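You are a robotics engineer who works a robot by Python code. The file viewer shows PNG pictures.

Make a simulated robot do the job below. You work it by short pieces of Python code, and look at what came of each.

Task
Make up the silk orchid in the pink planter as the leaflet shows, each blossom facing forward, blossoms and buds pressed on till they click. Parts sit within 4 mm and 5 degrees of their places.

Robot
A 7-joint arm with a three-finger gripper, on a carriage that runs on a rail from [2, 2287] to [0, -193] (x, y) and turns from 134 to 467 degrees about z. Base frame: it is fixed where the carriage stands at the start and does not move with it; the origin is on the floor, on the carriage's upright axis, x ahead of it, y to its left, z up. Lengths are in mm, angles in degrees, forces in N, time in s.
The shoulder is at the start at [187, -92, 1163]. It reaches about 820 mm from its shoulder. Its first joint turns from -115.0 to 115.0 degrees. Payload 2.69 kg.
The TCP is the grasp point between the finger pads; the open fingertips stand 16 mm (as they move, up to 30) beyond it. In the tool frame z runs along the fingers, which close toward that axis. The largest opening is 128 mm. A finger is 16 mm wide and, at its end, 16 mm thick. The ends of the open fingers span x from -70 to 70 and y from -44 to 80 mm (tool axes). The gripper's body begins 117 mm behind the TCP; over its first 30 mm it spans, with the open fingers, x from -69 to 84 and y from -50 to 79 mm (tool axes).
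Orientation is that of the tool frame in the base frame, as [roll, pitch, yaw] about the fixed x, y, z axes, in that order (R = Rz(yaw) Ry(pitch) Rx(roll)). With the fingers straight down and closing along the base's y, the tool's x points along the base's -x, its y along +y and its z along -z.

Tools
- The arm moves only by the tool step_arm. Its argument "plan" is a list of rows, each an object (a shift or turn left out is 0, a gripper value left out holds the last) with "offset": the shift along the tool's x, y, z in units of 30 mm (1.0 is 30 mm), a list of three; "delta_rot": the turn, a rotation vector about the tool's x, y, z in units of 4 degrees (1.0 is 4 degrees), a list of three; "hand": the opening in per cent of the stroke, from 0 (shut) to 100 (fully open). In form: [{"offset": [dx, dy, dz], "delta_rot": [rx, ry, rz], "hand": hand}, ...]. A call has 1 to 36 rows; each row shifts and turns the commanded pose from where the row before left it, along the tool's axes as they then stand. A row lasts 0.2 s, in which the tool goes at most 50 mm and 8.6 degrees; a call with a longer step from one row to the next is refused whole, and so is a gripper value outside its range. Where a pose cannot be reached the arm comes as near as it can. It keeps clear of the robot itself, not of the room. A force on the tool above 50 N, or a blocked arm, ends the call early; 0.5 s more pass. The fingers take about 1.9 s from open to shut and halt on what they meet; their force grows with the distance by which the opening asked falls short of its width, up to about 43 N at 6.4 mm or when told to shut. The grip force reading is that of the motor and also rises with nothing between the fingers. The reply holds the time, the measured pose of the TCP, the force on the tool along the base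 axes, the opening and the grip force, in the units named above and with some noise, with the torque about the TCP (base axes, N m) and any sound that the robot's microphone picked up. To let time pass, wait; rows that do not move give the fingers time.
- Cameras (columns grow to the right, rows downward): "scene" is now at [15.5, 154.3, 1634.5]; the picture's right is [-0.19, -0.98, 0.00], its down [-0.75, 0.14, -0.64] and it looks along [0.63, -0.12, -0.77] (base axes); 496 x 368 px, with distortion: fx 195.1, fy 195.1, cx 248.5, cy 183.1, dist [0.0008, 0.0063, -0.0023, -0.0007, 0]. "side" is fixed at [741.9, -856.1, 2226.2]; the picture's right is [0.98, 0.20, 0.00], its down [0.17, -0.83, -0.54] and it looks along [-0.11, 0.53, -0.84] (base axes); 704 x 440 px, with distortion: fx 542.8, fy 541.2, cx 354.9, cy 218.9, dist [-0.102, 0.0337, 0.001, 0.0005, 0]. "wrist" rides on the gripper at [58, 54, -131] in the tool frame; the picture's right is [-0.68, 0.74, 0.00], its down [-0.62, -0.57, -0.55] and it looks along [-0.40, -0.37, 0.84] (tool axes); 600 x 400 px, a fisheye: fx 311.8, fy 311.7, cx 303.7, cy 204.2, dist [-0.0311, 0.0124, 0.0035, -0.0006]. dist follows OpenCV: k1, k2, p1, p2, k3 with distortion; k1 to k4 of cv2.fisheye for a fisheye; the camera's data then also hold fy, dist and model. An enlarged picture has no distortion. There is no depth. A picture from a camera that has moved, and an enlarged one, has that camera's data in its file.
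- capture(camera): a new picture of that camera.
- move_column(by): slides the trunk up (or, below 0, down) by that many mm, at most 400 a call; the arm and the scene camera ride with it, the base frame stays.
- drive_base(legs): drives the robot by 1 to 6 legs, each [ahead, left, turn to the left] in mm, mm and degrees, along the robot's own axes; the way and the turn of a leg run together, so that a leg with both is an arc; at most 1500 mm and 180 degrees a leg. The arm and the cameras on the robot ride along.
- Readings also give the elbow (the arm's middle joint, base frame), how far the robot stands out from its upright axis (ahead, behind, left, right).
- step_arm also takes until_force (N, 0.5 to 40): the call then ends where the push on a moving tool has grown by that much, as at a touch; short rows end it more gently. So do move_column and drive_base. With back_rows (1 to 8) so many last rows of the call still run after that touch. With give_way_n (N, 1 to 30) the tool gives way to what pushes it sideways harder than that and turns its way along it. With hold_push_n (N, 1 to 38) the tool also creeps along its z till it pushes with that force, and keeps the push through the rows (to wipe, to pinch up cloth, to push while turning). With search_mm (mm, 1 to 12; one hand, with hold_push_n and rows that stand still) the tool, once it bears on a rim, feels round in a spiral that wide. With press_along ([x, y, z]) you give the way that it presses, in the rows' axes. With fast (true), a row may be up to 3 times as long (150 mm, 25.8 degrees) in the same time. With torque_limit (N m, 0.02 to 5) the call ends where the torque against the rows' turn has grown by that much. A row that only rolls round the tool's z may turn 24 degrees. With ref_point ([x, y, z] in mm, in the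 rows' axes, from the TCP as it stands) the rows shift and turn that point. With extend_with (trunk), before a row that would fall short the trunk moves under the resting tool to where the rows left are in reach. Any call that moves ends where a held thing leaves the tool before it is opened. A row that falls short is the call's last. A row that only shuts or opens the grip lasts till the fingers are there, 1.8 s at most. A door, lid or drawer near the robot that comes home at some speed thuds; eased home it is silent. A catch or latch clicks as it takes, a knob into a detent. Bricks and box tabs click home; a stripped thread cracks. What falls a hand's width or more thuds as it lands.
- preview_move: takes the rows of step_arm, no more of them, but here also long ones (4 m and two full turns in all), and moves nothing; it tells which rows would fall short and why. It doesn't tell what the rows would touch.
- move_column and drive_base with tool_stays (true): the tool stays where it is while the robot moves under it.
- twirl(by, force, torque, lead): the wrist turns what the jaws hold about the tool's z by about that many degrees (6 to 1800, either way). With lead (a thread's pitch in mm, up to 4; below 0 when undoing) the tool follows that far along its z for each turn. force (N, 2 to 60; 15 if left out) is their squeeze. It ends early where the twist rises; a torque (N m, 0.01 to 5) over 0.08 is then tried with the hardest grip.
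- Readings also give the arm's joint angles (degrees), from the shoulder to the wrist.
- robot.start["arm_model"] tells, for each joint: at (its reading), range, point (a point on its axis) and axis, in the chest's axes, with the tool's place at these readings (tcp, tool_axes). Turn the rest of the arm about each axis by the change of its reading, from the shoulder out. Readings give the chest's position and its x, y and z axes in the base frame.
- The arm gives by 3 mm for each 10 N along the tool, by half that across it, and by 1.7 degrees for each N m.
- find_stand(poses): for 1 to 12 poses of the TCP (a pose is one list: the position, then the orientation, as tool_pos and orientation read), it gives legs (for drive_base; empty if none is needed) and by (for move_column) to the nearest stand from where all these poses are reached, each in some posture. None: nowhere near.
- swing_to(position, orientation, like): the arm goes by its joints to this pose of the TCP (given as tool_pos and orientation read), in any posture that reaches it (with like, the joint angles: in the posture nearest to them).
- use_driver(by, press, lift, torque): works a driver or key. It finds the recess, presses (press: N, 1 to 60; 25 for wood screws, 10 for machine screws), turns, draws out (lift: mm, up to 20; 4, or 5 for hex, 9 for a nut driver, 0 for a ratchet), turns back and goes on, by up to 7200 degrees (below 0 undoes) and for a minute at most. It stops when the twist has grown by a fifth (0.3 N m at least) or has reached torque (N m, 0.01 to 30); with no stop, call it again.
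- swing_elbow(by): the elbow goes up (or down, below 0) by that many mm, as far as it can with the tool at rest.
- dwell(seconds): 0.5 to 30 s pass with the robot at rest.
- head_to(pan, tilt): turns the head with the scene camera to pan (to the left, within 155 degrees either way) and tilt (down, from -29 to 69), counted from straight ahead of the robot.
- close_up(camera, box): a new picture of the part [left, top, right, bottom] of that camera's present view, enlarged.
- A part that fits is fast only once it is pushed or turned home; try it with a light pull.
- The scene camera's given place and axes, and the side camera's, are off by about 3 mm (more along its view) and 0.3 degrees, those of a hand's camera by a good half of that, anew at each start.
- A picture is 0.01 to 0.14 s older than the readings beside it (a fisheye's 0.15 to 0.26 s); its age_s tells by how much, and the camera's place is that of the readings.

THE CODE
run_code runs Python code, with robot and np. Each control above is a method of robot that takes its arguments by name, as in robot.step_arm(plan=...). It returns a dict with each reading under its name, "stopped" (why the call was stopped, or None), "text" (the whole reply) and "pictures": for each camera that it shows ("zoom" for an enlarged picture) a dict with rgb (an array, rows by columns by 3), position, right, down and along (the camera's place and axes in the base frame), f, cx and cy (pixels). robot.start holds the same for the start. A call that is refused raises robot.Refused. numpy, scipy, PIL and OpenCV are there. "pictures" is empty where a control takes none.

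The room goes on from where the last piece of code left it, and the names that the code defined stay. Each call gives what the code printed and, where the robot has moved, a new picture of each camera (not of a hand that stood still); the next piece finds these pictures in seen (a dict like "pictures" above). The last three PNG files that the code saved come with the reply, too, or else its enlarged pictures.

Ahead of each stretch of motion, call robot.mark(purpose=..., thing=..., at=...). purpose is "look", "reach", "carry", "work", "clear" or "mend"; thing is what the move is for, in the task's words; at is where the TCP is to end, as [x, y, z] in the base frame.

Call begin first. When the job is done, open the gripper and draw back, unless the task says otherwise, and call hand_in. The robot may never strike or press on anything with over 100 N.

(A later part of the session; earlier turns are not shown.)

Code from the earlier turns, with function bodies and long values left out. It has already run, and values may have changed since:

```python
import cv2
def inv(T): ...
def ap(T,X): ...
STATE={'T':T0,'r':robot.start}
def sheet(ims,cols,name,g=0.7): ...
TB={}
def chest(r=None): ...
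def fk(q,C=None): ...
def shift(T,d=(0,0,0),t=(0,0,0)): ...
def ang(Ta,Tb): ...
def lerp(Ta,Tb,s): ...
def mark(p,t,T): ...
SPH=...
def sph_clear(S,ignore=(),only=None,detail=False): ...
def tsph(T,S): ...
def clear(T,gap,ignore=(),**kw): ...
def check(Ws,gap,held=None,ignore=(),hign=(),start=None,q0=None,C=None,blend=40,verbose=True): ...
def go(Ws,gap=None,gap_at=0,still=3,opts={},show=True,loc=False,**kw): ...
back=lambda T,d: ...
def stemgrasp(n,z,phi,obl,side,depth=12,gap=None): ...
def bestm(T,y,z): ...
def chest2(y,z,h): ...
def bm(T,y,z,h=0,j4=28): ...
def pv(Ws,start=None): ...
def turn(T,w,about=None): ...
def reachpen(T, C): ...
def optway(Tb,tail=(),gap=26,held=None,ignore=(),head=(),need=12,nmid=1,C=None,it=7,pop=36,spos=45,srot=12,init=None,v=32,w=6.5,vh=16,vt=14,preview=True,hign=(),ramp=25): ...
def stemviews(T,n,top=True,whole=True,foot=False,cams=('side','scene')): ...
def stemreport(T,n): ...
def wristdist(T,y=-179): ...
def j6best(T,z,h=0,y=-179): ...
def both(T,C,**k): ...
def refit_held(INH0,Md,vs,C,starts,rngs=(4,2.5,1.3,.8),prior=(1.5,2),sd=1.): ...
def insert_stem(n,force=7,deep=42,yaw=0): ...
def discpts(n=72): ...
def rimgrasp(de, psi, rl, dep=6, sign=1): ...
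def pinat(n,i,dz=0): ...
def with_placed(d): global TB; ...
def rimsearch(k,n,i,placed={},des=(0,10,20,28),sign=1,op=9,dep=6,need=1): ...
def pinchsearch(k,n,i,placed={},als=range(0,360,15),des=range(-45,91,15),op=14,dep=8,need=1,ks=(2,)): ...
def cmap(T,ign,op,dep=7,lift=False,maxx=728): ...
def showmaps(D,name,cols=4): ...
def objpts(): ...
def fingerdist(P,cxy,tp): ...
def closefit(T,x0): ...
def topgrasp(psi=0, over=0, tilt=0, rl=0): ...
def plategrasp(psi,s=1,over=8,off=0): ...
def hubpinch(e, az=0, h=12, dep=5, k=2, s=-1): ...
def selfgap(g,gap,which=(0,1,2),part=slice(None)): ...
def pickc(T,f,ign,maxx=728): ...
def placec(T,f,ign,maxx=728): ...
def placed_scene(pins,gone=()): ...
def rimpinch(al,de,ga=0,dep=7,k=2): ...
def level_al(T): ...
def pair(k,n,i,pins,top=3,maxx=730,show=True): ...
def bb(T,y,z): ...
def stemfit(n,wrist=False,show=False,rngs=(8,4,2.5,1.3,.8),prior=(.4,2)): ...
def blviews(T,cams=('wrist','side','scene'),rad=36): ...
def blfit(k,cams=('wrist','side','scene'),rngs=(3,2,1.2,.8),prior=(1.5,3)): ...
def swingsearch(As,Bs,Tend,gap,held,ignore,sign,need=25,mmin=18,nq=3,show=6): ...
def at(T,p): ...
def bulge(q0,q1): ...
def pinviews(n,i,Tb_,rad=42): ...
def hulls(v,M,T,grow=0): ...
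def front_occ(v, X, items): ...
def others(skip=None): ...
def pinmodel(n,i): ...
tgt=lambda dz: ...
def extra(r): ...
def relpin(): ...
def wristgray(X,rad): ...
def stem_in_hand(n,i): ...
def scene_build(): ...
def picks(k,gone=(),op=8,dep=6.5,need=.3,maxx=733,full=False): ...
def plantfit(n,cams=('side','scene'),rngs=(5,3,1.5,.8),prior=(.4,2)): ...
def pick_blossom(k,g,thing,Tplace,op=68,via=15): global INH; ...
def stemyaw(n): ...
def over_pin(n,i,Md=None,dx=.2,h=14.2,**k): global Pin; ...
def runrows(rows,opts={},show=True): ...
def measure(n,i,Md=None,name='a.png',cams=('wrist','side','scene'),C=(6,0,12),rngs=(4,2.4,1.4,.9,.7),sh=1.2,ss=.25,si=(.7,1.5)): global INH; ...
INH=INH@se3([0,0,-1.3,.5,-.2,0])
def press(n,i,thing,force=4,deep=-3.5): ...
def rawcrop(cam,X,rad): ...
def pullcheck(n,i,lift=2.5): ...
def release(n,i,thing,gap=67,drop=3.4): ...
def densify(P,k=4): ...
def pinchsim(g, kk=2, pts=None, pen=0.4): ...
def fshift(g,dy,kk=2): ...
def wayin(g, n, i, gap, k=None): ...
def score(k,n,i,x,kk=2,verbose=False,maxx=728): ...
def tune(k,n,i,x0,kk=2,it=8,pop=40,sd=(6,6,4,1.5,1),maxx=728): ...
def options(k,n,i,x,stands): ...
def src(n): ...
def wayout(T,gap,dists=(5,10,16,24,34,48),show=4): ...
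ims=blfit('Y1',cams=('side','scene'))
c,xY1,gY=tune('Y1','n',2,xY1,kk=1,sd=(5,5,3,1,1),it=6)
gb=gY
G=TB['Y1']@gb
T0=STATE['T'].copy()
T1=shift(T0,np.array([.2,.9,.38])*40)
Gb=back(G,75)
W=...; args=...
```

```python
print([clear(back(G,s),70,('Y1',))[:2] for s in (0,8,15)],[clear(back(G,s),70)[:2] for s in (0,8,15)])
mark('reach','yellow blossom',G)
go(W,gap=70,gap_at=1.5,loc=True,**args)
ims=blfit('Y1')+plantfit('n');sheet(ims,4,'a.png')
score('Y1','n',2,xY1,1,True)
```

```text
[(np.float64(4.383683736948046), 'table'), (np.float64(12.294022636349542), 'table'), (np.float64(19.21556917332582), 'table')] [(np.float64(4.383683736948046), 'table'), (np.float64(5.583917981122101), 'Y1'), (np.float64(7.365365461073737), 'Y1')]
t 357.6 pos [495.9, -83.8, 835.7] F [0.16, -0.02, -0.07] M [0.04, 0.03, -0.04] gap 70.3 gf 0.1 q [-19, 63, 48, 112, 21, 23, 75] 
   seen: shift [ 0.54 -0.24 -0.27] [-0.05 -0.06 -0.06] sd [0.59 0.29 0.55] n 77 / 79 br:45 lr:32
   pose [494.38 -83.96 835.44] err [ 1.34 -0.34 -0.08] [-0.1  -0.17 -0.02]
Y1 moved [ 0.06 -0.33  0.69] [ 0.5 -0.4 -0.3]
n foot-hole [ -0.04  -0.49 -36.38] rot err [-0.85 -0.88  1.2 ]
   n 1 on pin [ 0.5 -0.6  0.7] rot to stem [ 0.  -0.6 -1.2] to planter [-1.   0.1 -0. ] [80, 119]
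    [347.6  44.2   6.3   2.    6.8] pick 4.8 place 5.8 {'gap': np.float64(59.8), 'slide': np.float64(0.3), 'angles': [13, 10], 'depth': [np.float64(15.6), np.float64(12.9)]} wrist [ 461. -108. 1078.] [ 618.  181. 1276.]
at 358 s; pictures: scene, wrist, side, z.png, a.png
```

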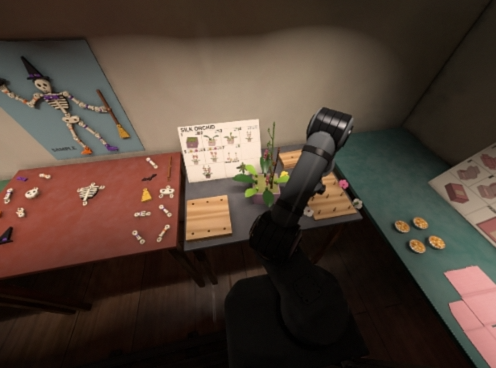

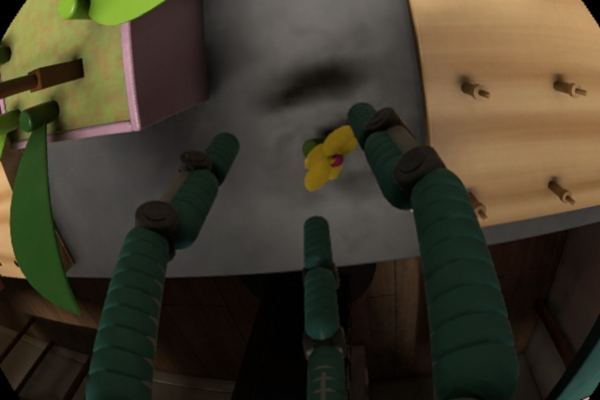

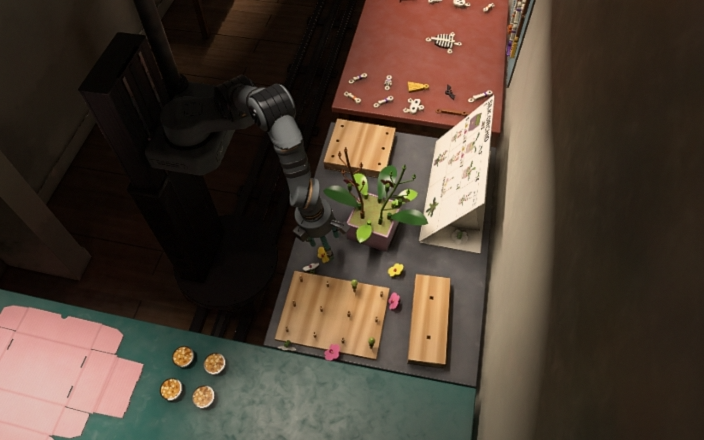

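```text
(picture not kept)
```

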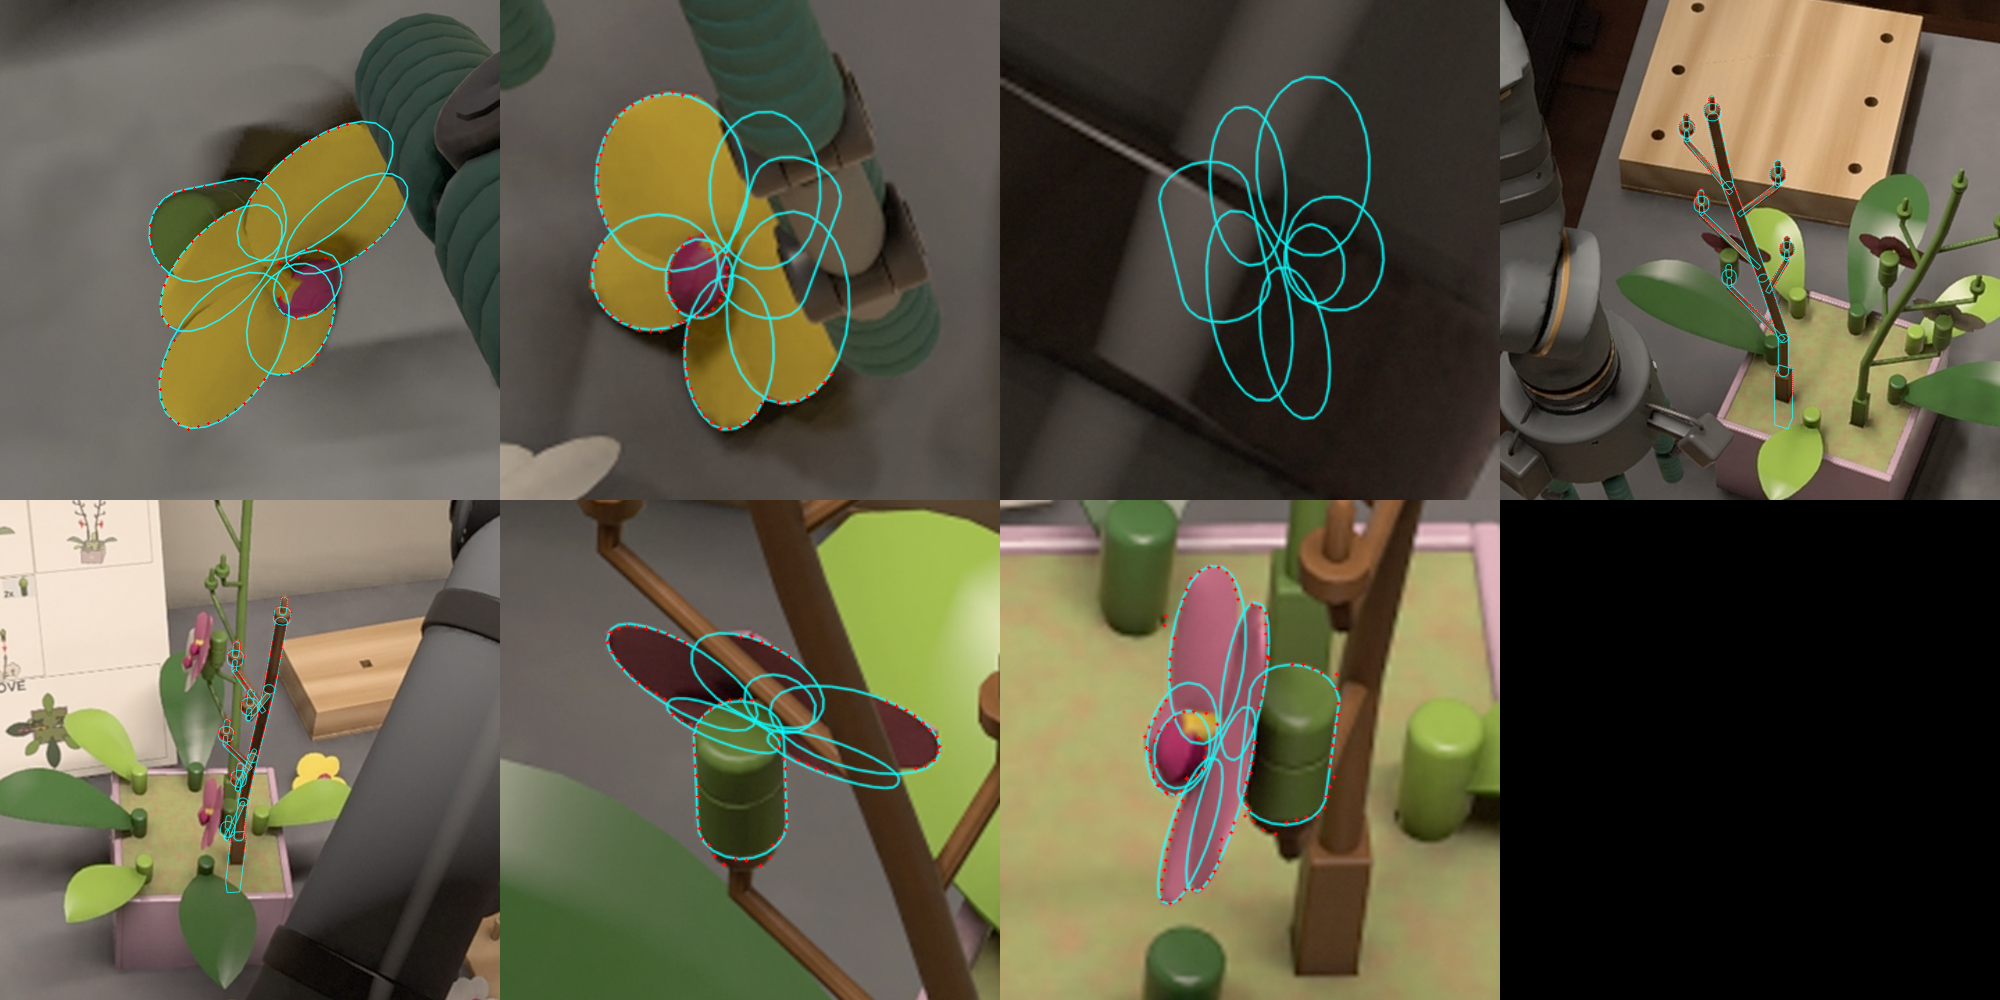

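```python
pick_blossom('Y1',gb,'yellow blossom',pinat('n',2)@gb)
```

```text
t 359.5 pos [498.3, -82.0, 802.5] F [0.1, 0.3, -0.3] M [0.0, 0.03, 0.01] gap 70.3 gf 0.0 q [-21, 65, 55, 108, 27, 20, 70] 
   pose [497.19 -81.16 801.74] err [-0.04 -0.03 -0.03] [-0.01 -0.   -0.  ]
t 361.0 pos [498.3, -82.0, 802.6] F [0.01, 0.26, -0.23] M [0.0, -0.01, -0.02] gap 59.2 gf 42.5 q [-21, 65, 55, 108, 27, 20, 70] 
   held: in hand [-2.38 -0.37 -0.22 -3.77 -0.3   1.24] hand [-0.17  1.1   0.56 -0.    0.03 -0.03] sd [0.18 0.28 0.67 0.41 0.25 0.24 0.3  0.37 0.63] med 0.45 160
   centre in hand [-13.5   7.7  20.8] planned [-15.3   8.7  19.4]
at 361 s; pictures: scene, wrist, side, z.png, a.png
```

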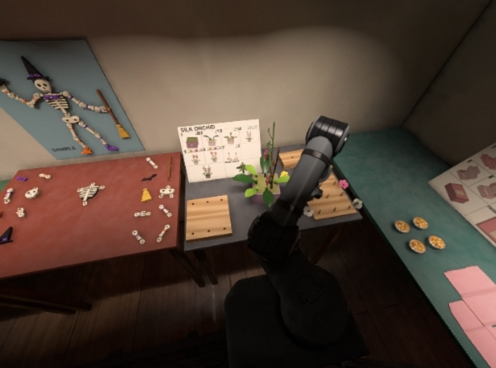

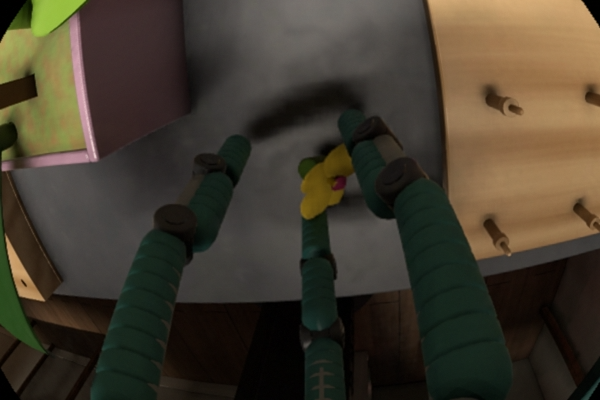

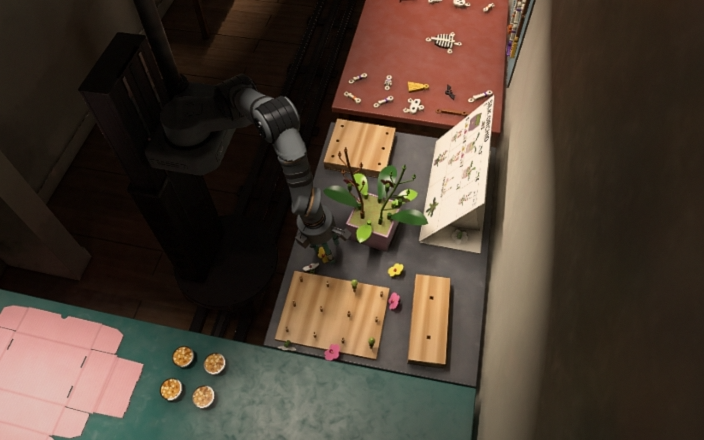

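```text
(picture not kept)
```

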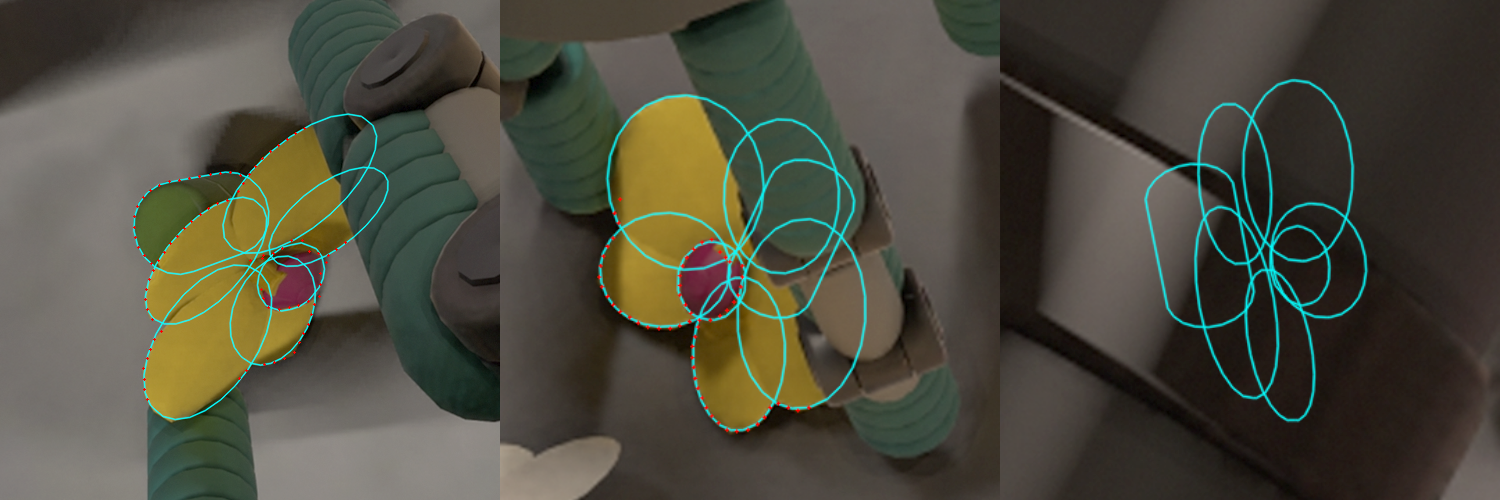

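```python
del TB['Y1'];scene_build();held=tsph(INH,SPH['bl']);g=inv(INH)
def inreport(n,i,gap,g):
    w=wayin(g,n,i,gap);print(w);Ph=pinat(n,i,17)@g
    print('   on pin',[round(clear(pinat(n,i,z)@g,gap)[0],1) for z in (17,14,10,5,0)],'open',clear(pinat(n,i)@g,gap+8)[:2])
    C=chest()
    for s in (0,8,16,30,50,70):
        T=shift(Ph,w[2]*s);print('  ',s,T[:3,3].round(),'%.1f %s'%clear(T,gap)[:2],'%.1f %s'%sph_clear(tsph(T,held))[:2],bb(T,C[1,3],C[2,3])[0])
    return w,Ph
w,Ph=inreport('n',2,60,g)
T0=STATE['T'].copy();Tf=shift(Ph,w[2]*50);Te=shift(Ph,w[2]*10)
W,args=optway(Tf,[Te],60,held,head=[back(T0,35)],need=24,init=[at(lerp(T0,Tf,.3),[425,-60,960]),at(lerp(T0,Tf,.7),[450,135,1050])],w=8)
check(W,60,held,blend=args['blend'])
```

```text
(np.float64(6.720729967712979), (40, -30), array([0.48, 0.6 , 0.64]))
   on pin [np.float64(8.7), np.float64(8.3), np.float64(8.2), np.float64(8.2), np.float64(8.5)] open (np.float64(6.683552049861003), 'g2')
   0 [ 588.   43. 1053.] 8.7 g2 6.4 stem_n (54, [-10, 0, 38, 78, -57, 98, -70])
   8 [ 592.   48. 1058.] 9.7 g2 8.4 stem_n (52, [-10, 0, 38, 76, -58, 101, -72])
   16 [ 596.   52. 1063.] 13.2 g2 12.3 stem_n (49, [-10, -1, 39, 73, -59, 104, -73])
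   30 [ 602.   61. 1072.] 18.6 stem_n 19.8 stem_n (44, [-10, -2, 41, 68, -61, 109, -77])
   50 [ 612.   73. 1085.] 23.3 stem_n 31.5 stem_n (36, [-10, -3, 43, 60, -65, 117, -82])
   70 [ 622.   85. 1098.] 33.6 stem_n 46.7 stem_n (25, [-15, 3, 47, 49, -71, 126, -91])
(np.float64(931.9936099215935), np.float64(2.0813122800988424), (np.float64(-0.17344269000823687), 'stem_n', np.float64(22.5))) ['row 11, 12, 13, 14, 15, 16, 17, 18, 19, 20, 21, 22, 23, 24, 25, 26, 27 (row 11: joint 7 at i', 'row 11, 12, 19, 20, 21, 22, 23, 24 (row 11: joint 5 at its end (1 is at the shoulder); short', 'row 11, 12, 13, 14, 15, 16, 17, 18, 19, 20, 21, 22, 23, 24, 25, 26, 27, 28 (row 11: joint 7 ', 'row 14, 23, 24, 25, 26, 27 (row 14: joint 5 at its end (1 is at the shoulder); short by 22.0', 'row 13, 14, 15, 16, 17, 18, 19, 20, 21, 22, 23, 24, 25, 26, 27, 28 (row 13: joint 7 at its e', 'row 12, 14, 20, 21, 22, 23, 24, 25, 26 (row 12: joint 5 at its end (1 is at the shoulder); s']
Traceback (most recent call last):
  File "code215", line 11, in <module>
    W,args=optway(Tf,[Te],60,held,head=[back(T0,35)],need=24,init=[at(lerp(T0,Tf,.3),[425,-60,960]),at(lerp(T0,Tf,.7),[450,135,1050])],w=8)
           ~~~~~~^^^^^^^^^^^^^^^^^^^^^^^^^^^^^^^^^^^^^^^^^^^^^^^^^^^^^^^^^^^^^^^^^^^^^^^^^^^^^^^^^^^^^^^^^^^^^^^^^^^^^^^^^^^^^^^^^^^^^^^^^^
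  File "code118", line 35, in optway
    tiny();print(cost(mu,True),why[:6]);raise RuntimeError('no way')
                                        ^^^^^^^^^^^^^^^^^^^^^^^^^^^^
RuntimeError: no way
at 361 s; pictures: scene, wrist, side, z.png
```

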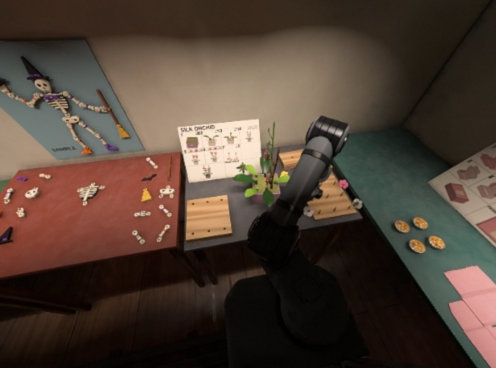

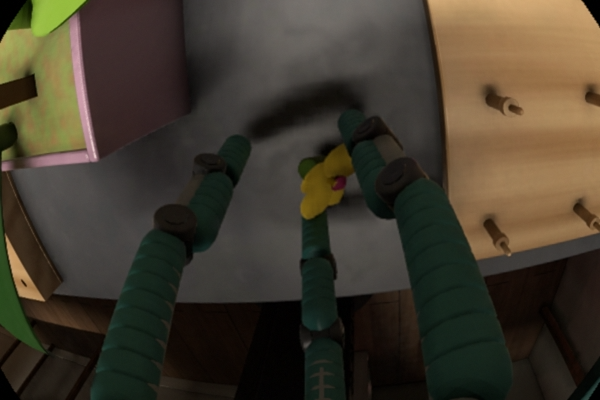

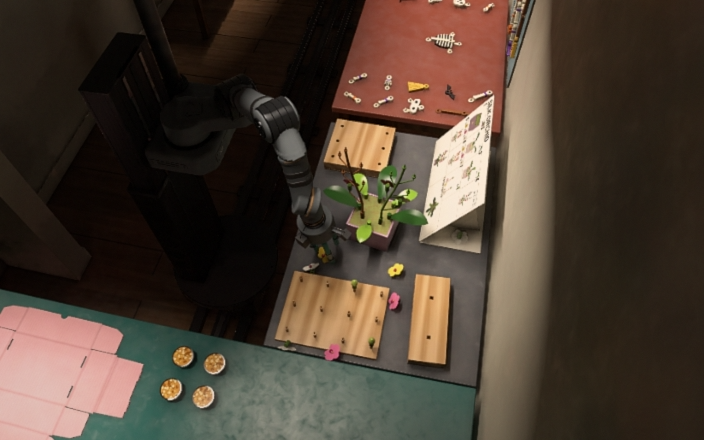

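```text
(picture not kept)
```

```python
q0=np.array(STATE['r']['joint angles']);q1=np.array(bb(Tf,84,1157)[0][1],float)
for s in (.15,.3,.45,.6,.75,.9):
    T=fk(q0+(q1-q0)*s)[0];print(s,T[:3,3].round(),ap(T,[0,0,-280]).round(),'%.1f %s'%clear(T,60)[:2])
Ta_=at(fk(q0+(q1-q0)*.25)[0],[425,-65,945]);Tb2=at(fk(q0+(q1-q0)*.65)[0],[450,135,1040])
print(ap(Ta_,[0,0,-280]).round(),ap(Tb2,[0,0,-280]).round())
W,args=optway(Tf,[Te],60,held,head=[back(T0,35)],need=24,init=[Ta_,Tb2],w=8,srot=5,spos=30)
check(W,60,held,blend=args['blend'])
```

```text
0.15 [542. -39. 829.] [ 522.  -89. 1104.] -6.4 c
0.3 [563.  -5. 860.] [ 575.  -55. 1135.] -21.9 planter
0.45 [573.  17. 896.] [ 619.  -10. 1171.] -9.0 stem_n
0.6 [583.  29. 939.] [ 651.   45. 1210.] -10.4 stem_n
0.75 [594.  40. 989.] [ 668.  106. 1251.] -8.2 g2
0.9 [ 605.   58. 1046.] [ 670.  170. 1295.] 7.3 g2
[ 425. -118. 1220.] [ 522.  168. 1309.]
(np.float64(1126.3700327162223), np.float64(282.59808524269306), (np.float64(-19.856113089664273), 'stem_n', np.float64(2.9))) []
Traceback (most recent call last):
  File "code216", line 6, in <module>
    W,args=optway(Tf,[Te],60,held,head=[back(T0,35)],need=24,init=[Ta_,Tb2],w=8,srot=5,spos=30)
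           ~~~~~~^^^^^^^^^^^^^^^^^^^^^^^^^^^^^^^^^^^^^^^^^^^^^^^^^^^^^^^^^^^^^^^^^^^^^^^^^^^^^^
  File "code118", line 35, in optway
    tiny();print(cost(mu,True),why[:6]);raise RuntimeError('no way')
                                        ^^^^^^^^^^^^^^^^^^^^^^^^^^^^
RuntimeError: no way
at 361 s; pictures: z.png
```

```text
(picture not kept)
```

```python
Ta_=at(lerp(T0,Tf,.45),[560,-125,1010]);Tb2=at(lerp(T0,Tf,.95),[615,-10,1160])
W,args=optway(Tf,[Te],60,held,head=[back(T0,35)],need=22,init=[Ta_,Tb2],w=8,srot=8,spos=30,it=9)
check(W,60,held,blend=args['blend'])
```

```text
(np.float64(898.3738279349664), np.float64(19.63893891473934), (np.float64(-1.6365782428949451), 'stem_n', np.float64(19.4))) ['row 15, 16, 17, 18, 19, 20, 21, 22, 23, 25 (row 15: joint 4, 7 at its end (1 is at the shoul', 'row 15, 16, 17, 18, 19, 20, 21, 22, 23, 24 (row 15: joint 4, 7 at its end (1 is at the shoul', 'row 15, 16, 17, 18, 19, 20, 21, 22, 23, 24 (row 15: joint 4, 7 at its end (1 is at the shoul', 'row 15, 16, 17, 18, 19, 20, 21, 22, 23, 24, 26 (row 15: joint 4, 7 at its end (1 is at the s', 'row 16, 17, 18, 19, 20, 21, 22, 23, 24, 26 (row 16: joint 4, 7 at its end (1 is at the shoul', 'row 15, 16, 17, 18, 19, 20, 21, 22, 23, 24, 25, 28 (row 15: joint 4, 7 at its end (1 is at t']
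Traceback (most recent call last):
  File "code217", line 2, in <module>
    W,args=optway(Tf,[Te],60,held,head=[back(T0,35)],need=22,init=[Ta_,Tb2],w=8,srot=8,spos=30,it=9)
           ~~~~~~^^^^^^^^^^^^^^^^^^^^^^^^^^^^^^^^^^^^^^^^^^^^^^^^^^^^^^^^^^^^^^^^^^^^^^^^^^^^^^^^^^^
  File "code118", line 35, in optway
    tiny();print(cost(mu,True),why[:6]);raise RuntimeError('no way')
                                        ^^^^^^^^^^^^^^^^^^^^^^^^^^^^
RuntimeError: no way
at 361 s; pictures: scene, wrist, side, z.png
```

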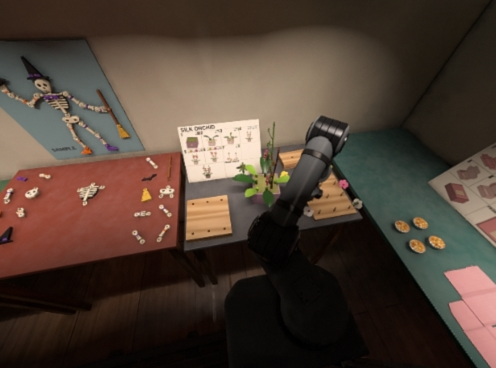

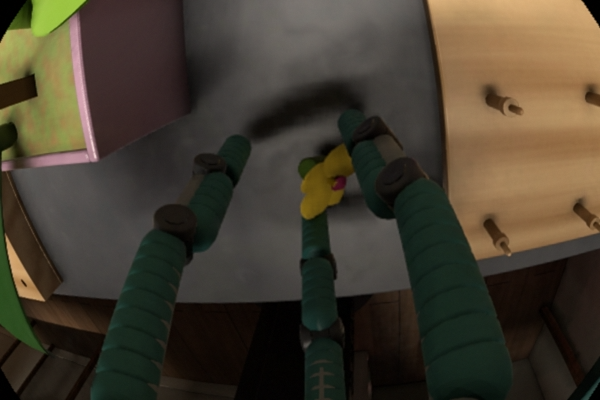

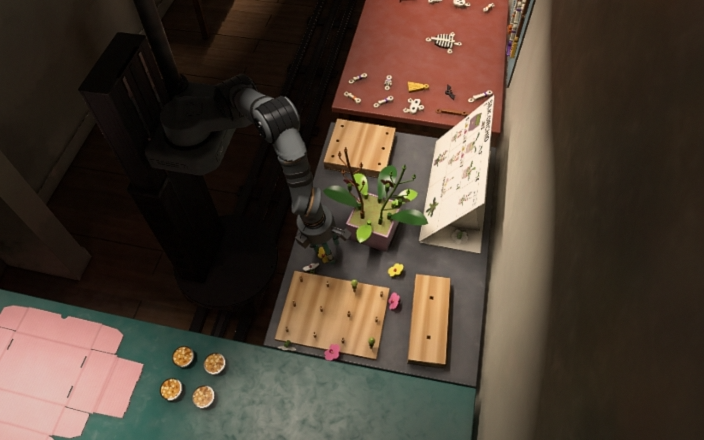

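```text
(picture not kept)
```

```python
print(ang(T0,Tf),ang(T0,fk((q0+q1)/2)[0]),ang(Tf,fk((q0+q1)/2)[0]))
def untilt(T,zdir):
    z=T[:3,2];zd=np.array(zdir,float);zd/=np.linalg.norm(zd);a=np.cross(z,zd);s=np.linalg.norm(a)
    R=cv2.Rodrigues(a/(s+1e-12)*np.arctan2(s,z@zd))[0];N=T.copy();N[:3,:3]=R@T[:3,:3];return N
Ta_=at(untilt(fk(q0+(q1-q0)*.45)[0],[0,0,-1]),[560,-125,1010]);Tb2=at(untilt(fk(q0+(q1-q0)*.92)[0],[0,-.25,-1]),[615,-10,1160])
try:
    W,args=optway(Tf,[Te],60,held,head=[back(T0,35)],need=22,init=[Ta_,Tb2],w=8,srot=6,spos=25,it=9)
    check(W,60,held,blend=args['blend'])
except RuntimeError as e: print(e)
```

```text
152.78490454106205 121.54066814688404 87.82805566702228
   way 1 len 1010 pen 0 ('stem_n', np.float64(21.0)) [[532.0, -116.0, 1006.0], [613.0, 15.0, 1176.0], [612.0, 73.0, 1085.0]]
  leg 0 {'hand': (4.1, 'table', 0.0), 'held': (-2.1, 'table', 0.0)}
  leg 1 {'hand': (32.7, 'planter', 1.0), 'held': (27.1, 'W1', 1.0)}
  leg 2 {'hand': (22.7, 'stem_n', 2.71), 'held': (33.9, 'stem_n', 2.75)}
  leg 3 {'hand': (18.5, 'stem_n', 3.6), 'held': (25.4, 'stem_n', 3.66)}
  leg 4 {'hand': (10.4, 'g2', 5.0), 'held': (9.1, 'stem_n', 5.0)}
  ik err 0.2 q [ -0. -14.  39.  74. -59. 105. -71.]
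at 361 s; pictures: scene, wrist, side, z.png
```

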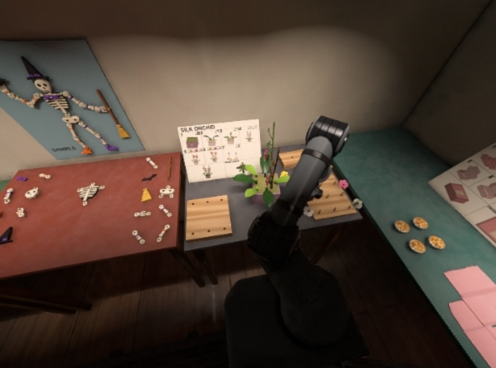

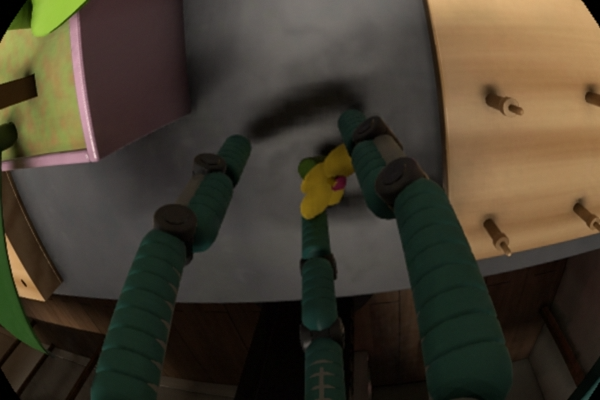

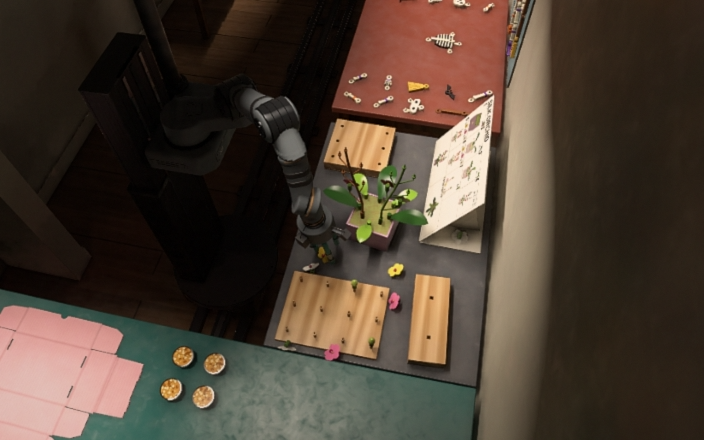

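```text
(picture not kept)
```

```python
args['v']=[16,32,28,18,12]
go(W,loc=True,**args)
Pin=measure('n',2)
```

```text
t 365.5 pos [562.2, -69.1, 1066.2] F [0.7, -0.8, -0.1] M [-0.05, 0.02, 0.02] gap 59.2 gf 42.9 q [3, 16, 28, 82, -30, 89, -33] 
t 369.3 pos [594.1, 49.8, 1060.8] F [-0.23, -0.05, -0.48] M [-0.01, -0.01, -0.02] gap 59.2 gf 42.7 q [1, -15, 40, 73, -59, 105, -71] 
   seen: shift [-0.84  0.5   0.18] [-0.02  0.04 -0.06] sd [0.22 0.23 0.12] n 342 / 346 br:83 lr:99 lr2:24 lr3:24 lr4:24 sr:88
   pose [ 592.     49.41 1059.94] err [-0.73  0.5   0.42] [-0.11  0.02 -0.11]
   hand [-0.98  0.94  0.52 -0.07 -0.01 -0.1 ] in hand [ 0.14  0.15  0.47 -0.33 -0.05 -0.19]
n foot-hole [ -0.    -0.57 -36.29] rot err [-0.82 -0.94  0.81]
   pin alone [ 0.2   0.09 -0.  ] [7, 17, 0]
   hub - pin [ 7.98 -2.11 23.24] rot [-0.2  0.1 -0.3]
at 369 s; pictures: scene, wrist, side, z.png, a.png
```

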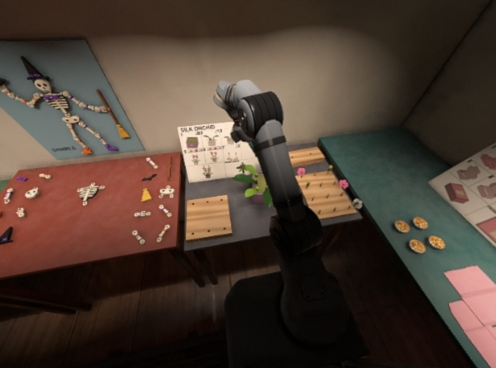

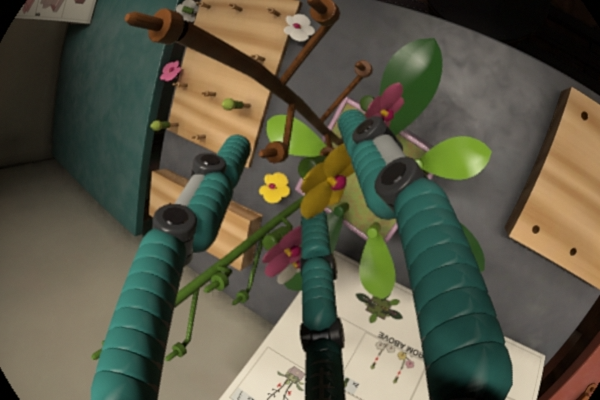

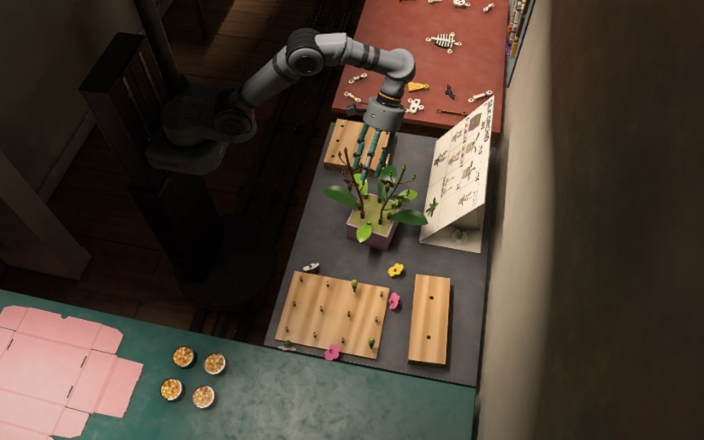

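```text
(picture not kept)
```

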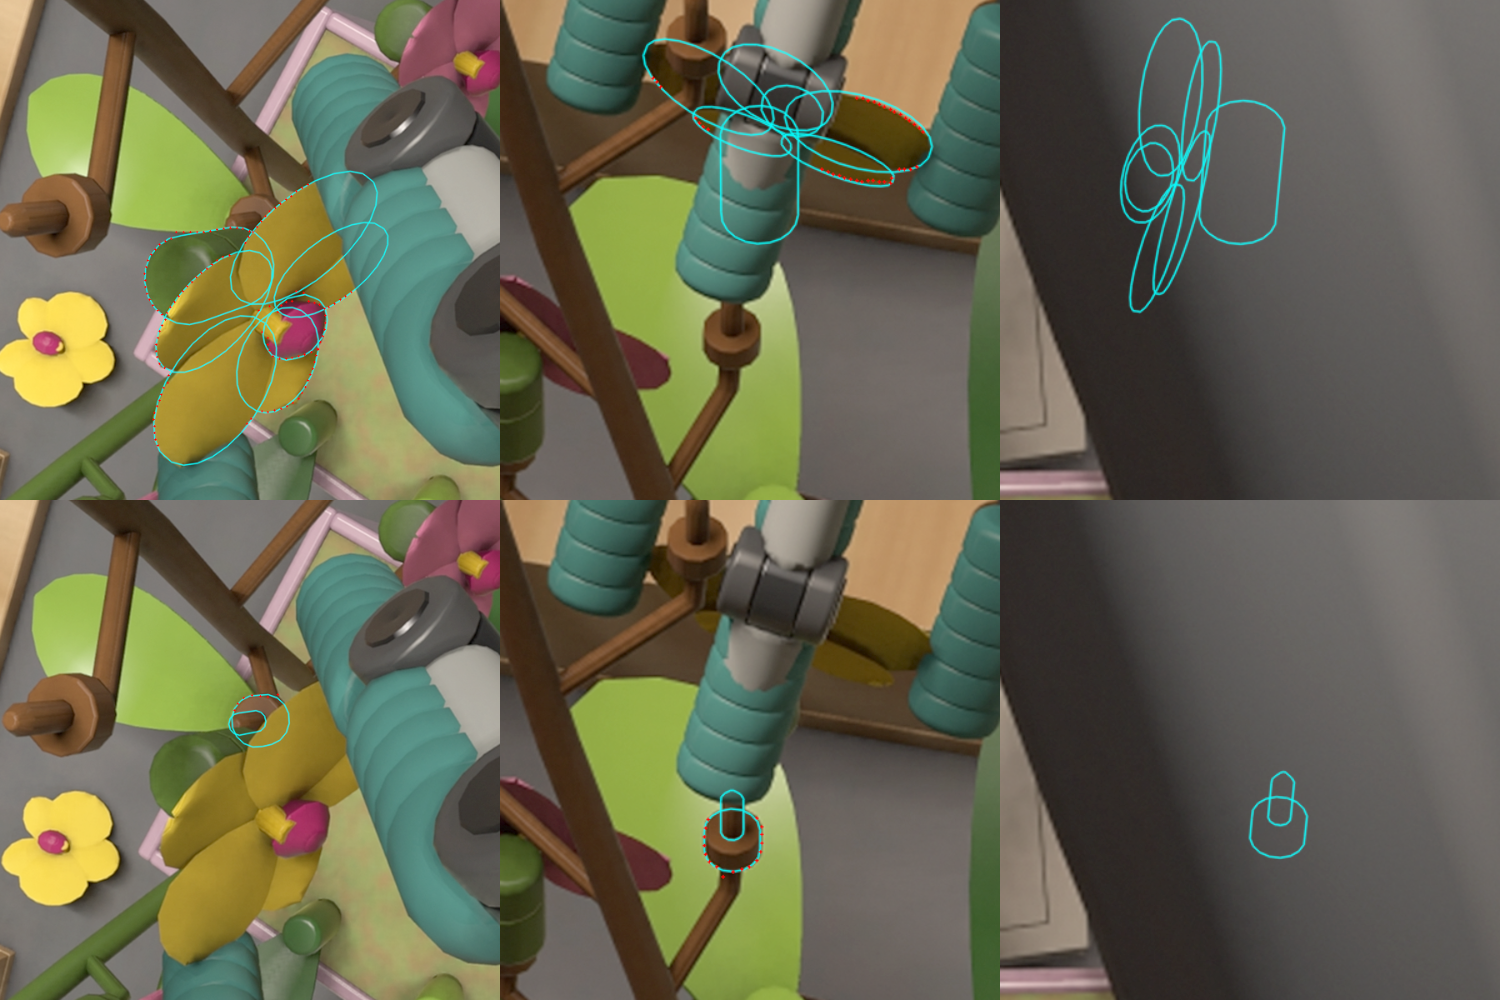

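```python
over_pin('n',2)
```

```text
hand [ 0.48 -0.91 -0.07  0.08 -0.13  0.05] in hand [-0.07 -0.08 -0.3   0.    0.01  0.03]
n foot-hole [ -0.07  -0.63 -36.43] rot err [-0.78 -0.9   0.81]
   pin alone [ 0.09  0.01 -0.  ] [0, 3, 0]
   hub - pin [-0.22 -0.83 14.45] rot [-0.2 -0.   0.4]
   pin now - before [-0.04 -0.25 -0.12]
at 371 s; pictures: scene, wrist, side, z.png, a.png
```

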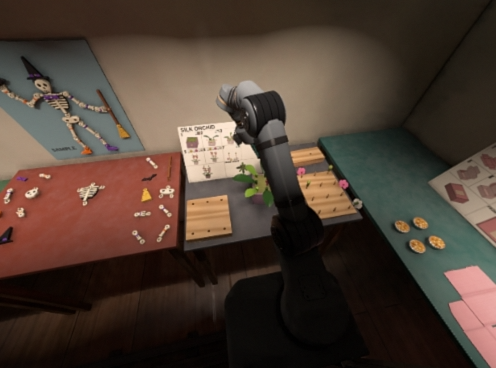

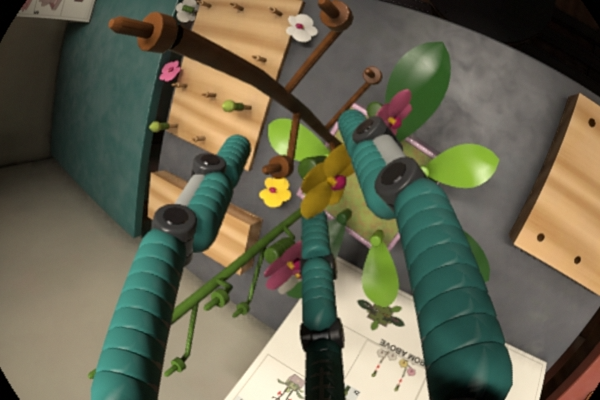

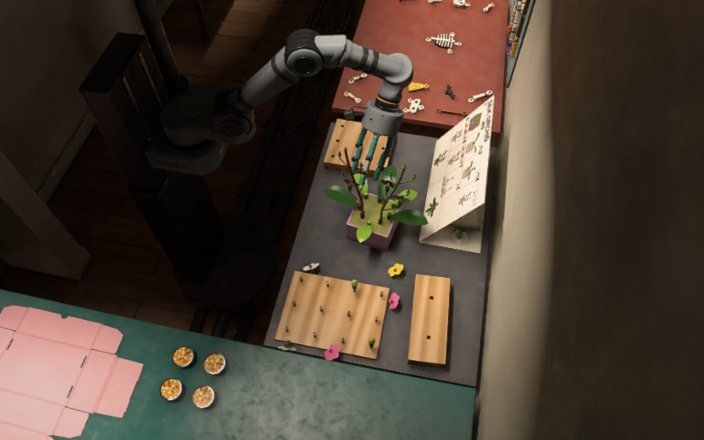

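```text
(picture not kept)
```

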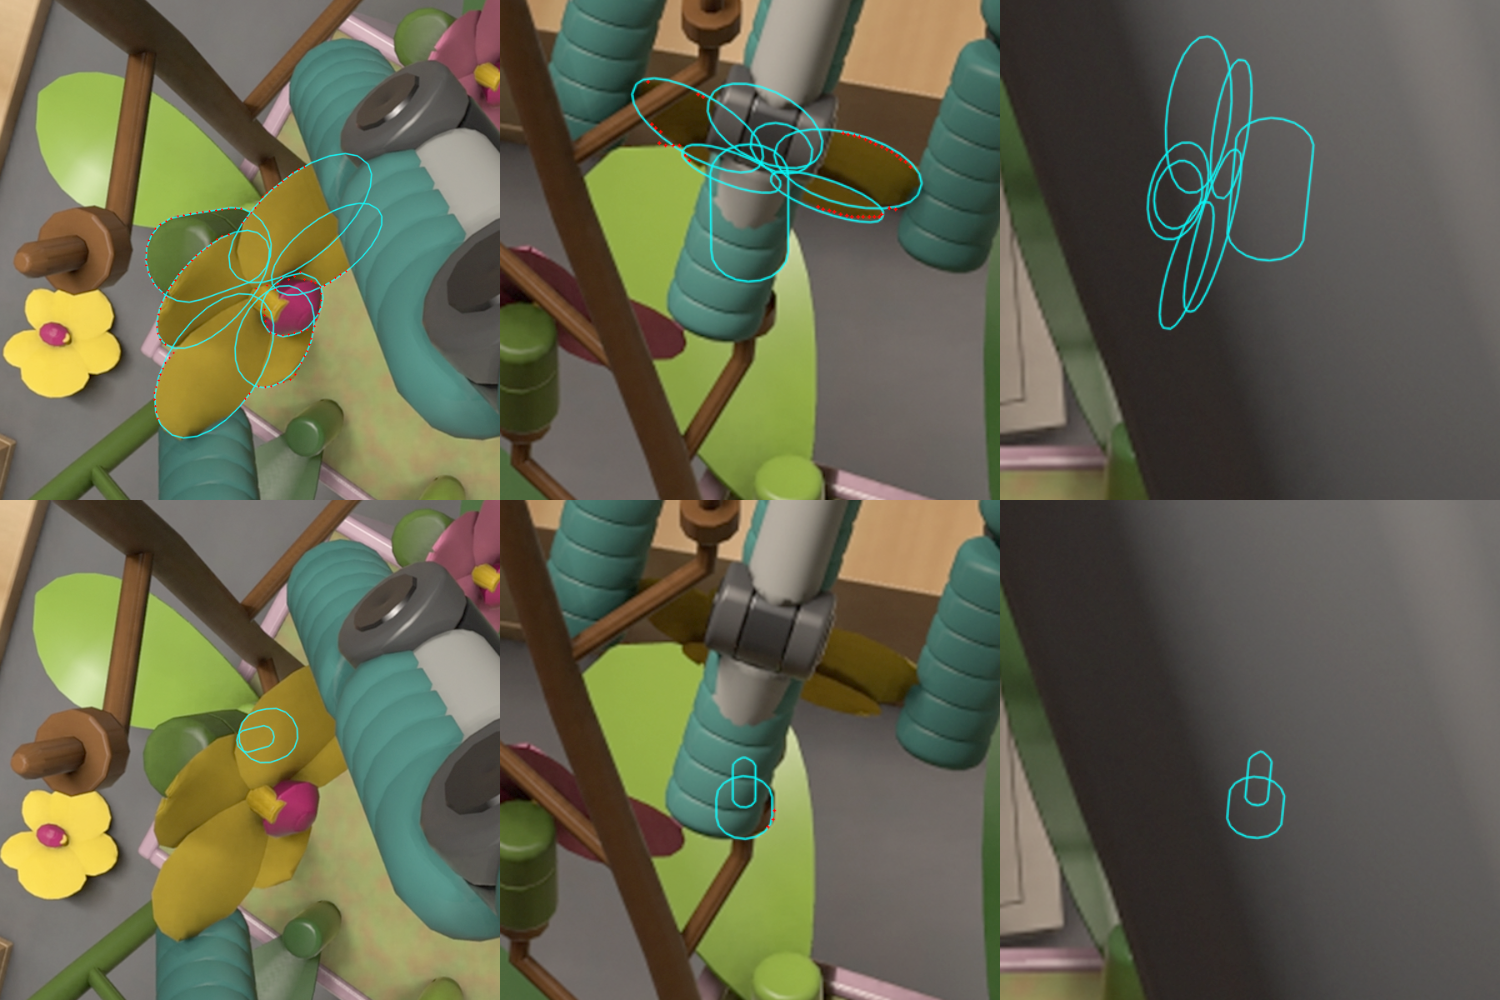

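```python
ok=press('n',2,'yellow blossom')
if ok: pullcheck('n',2)
```

```text
t 374.6 pos [590.3, 42.5, 1036.4] F [1.0, -0.7, -0.1] M [-0.06, -0.1, 0.02] gap 59.2 gf 42.9 q [2, -16, 41, 77, -57, 99, -66] {'heard': 'snap'}
STOPPED stopped in row 15: the force on the tool changed by as much as was ask
   hub - pin [-0.01 -0.22 -0.26] rot [-0.1  0.1 -0. ]
   heard ['snap']
t 376.4 pos [591.0, 42.1, 1039.1] F [0.51, -0.02, -0.96] M [-0.01, -0.1, 0.0] gap 59.2 gf 42.6 q [2, -16, 40, 77, -57, 99, -67] 
   pull ['mean force: [0.51, -0.02, -0.96]']
at 376 s; pictures: scene, wrist, side, z.png, a.png
```

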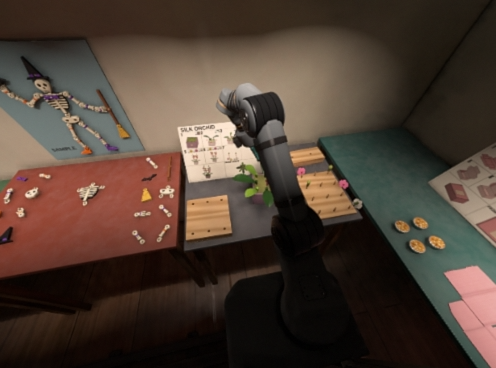

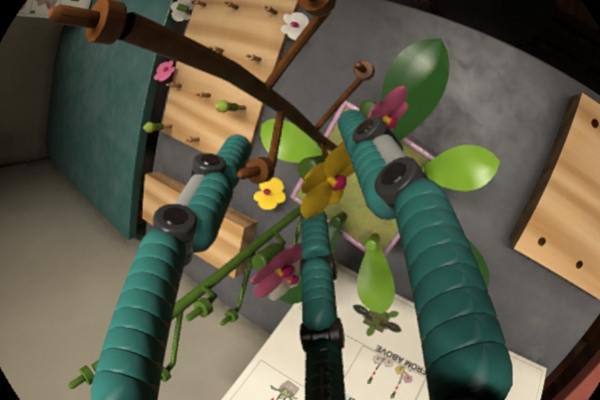

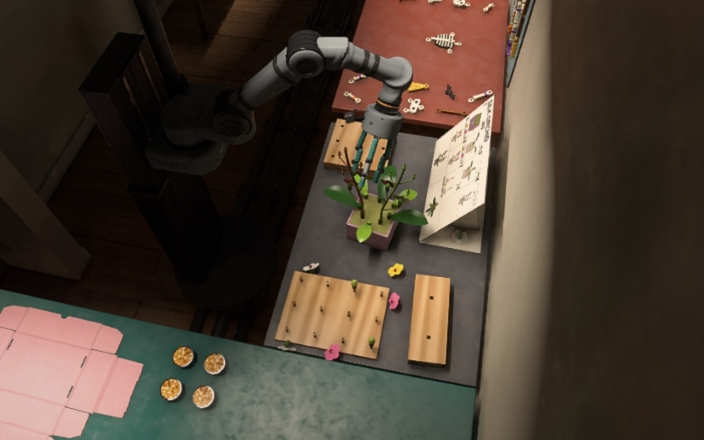

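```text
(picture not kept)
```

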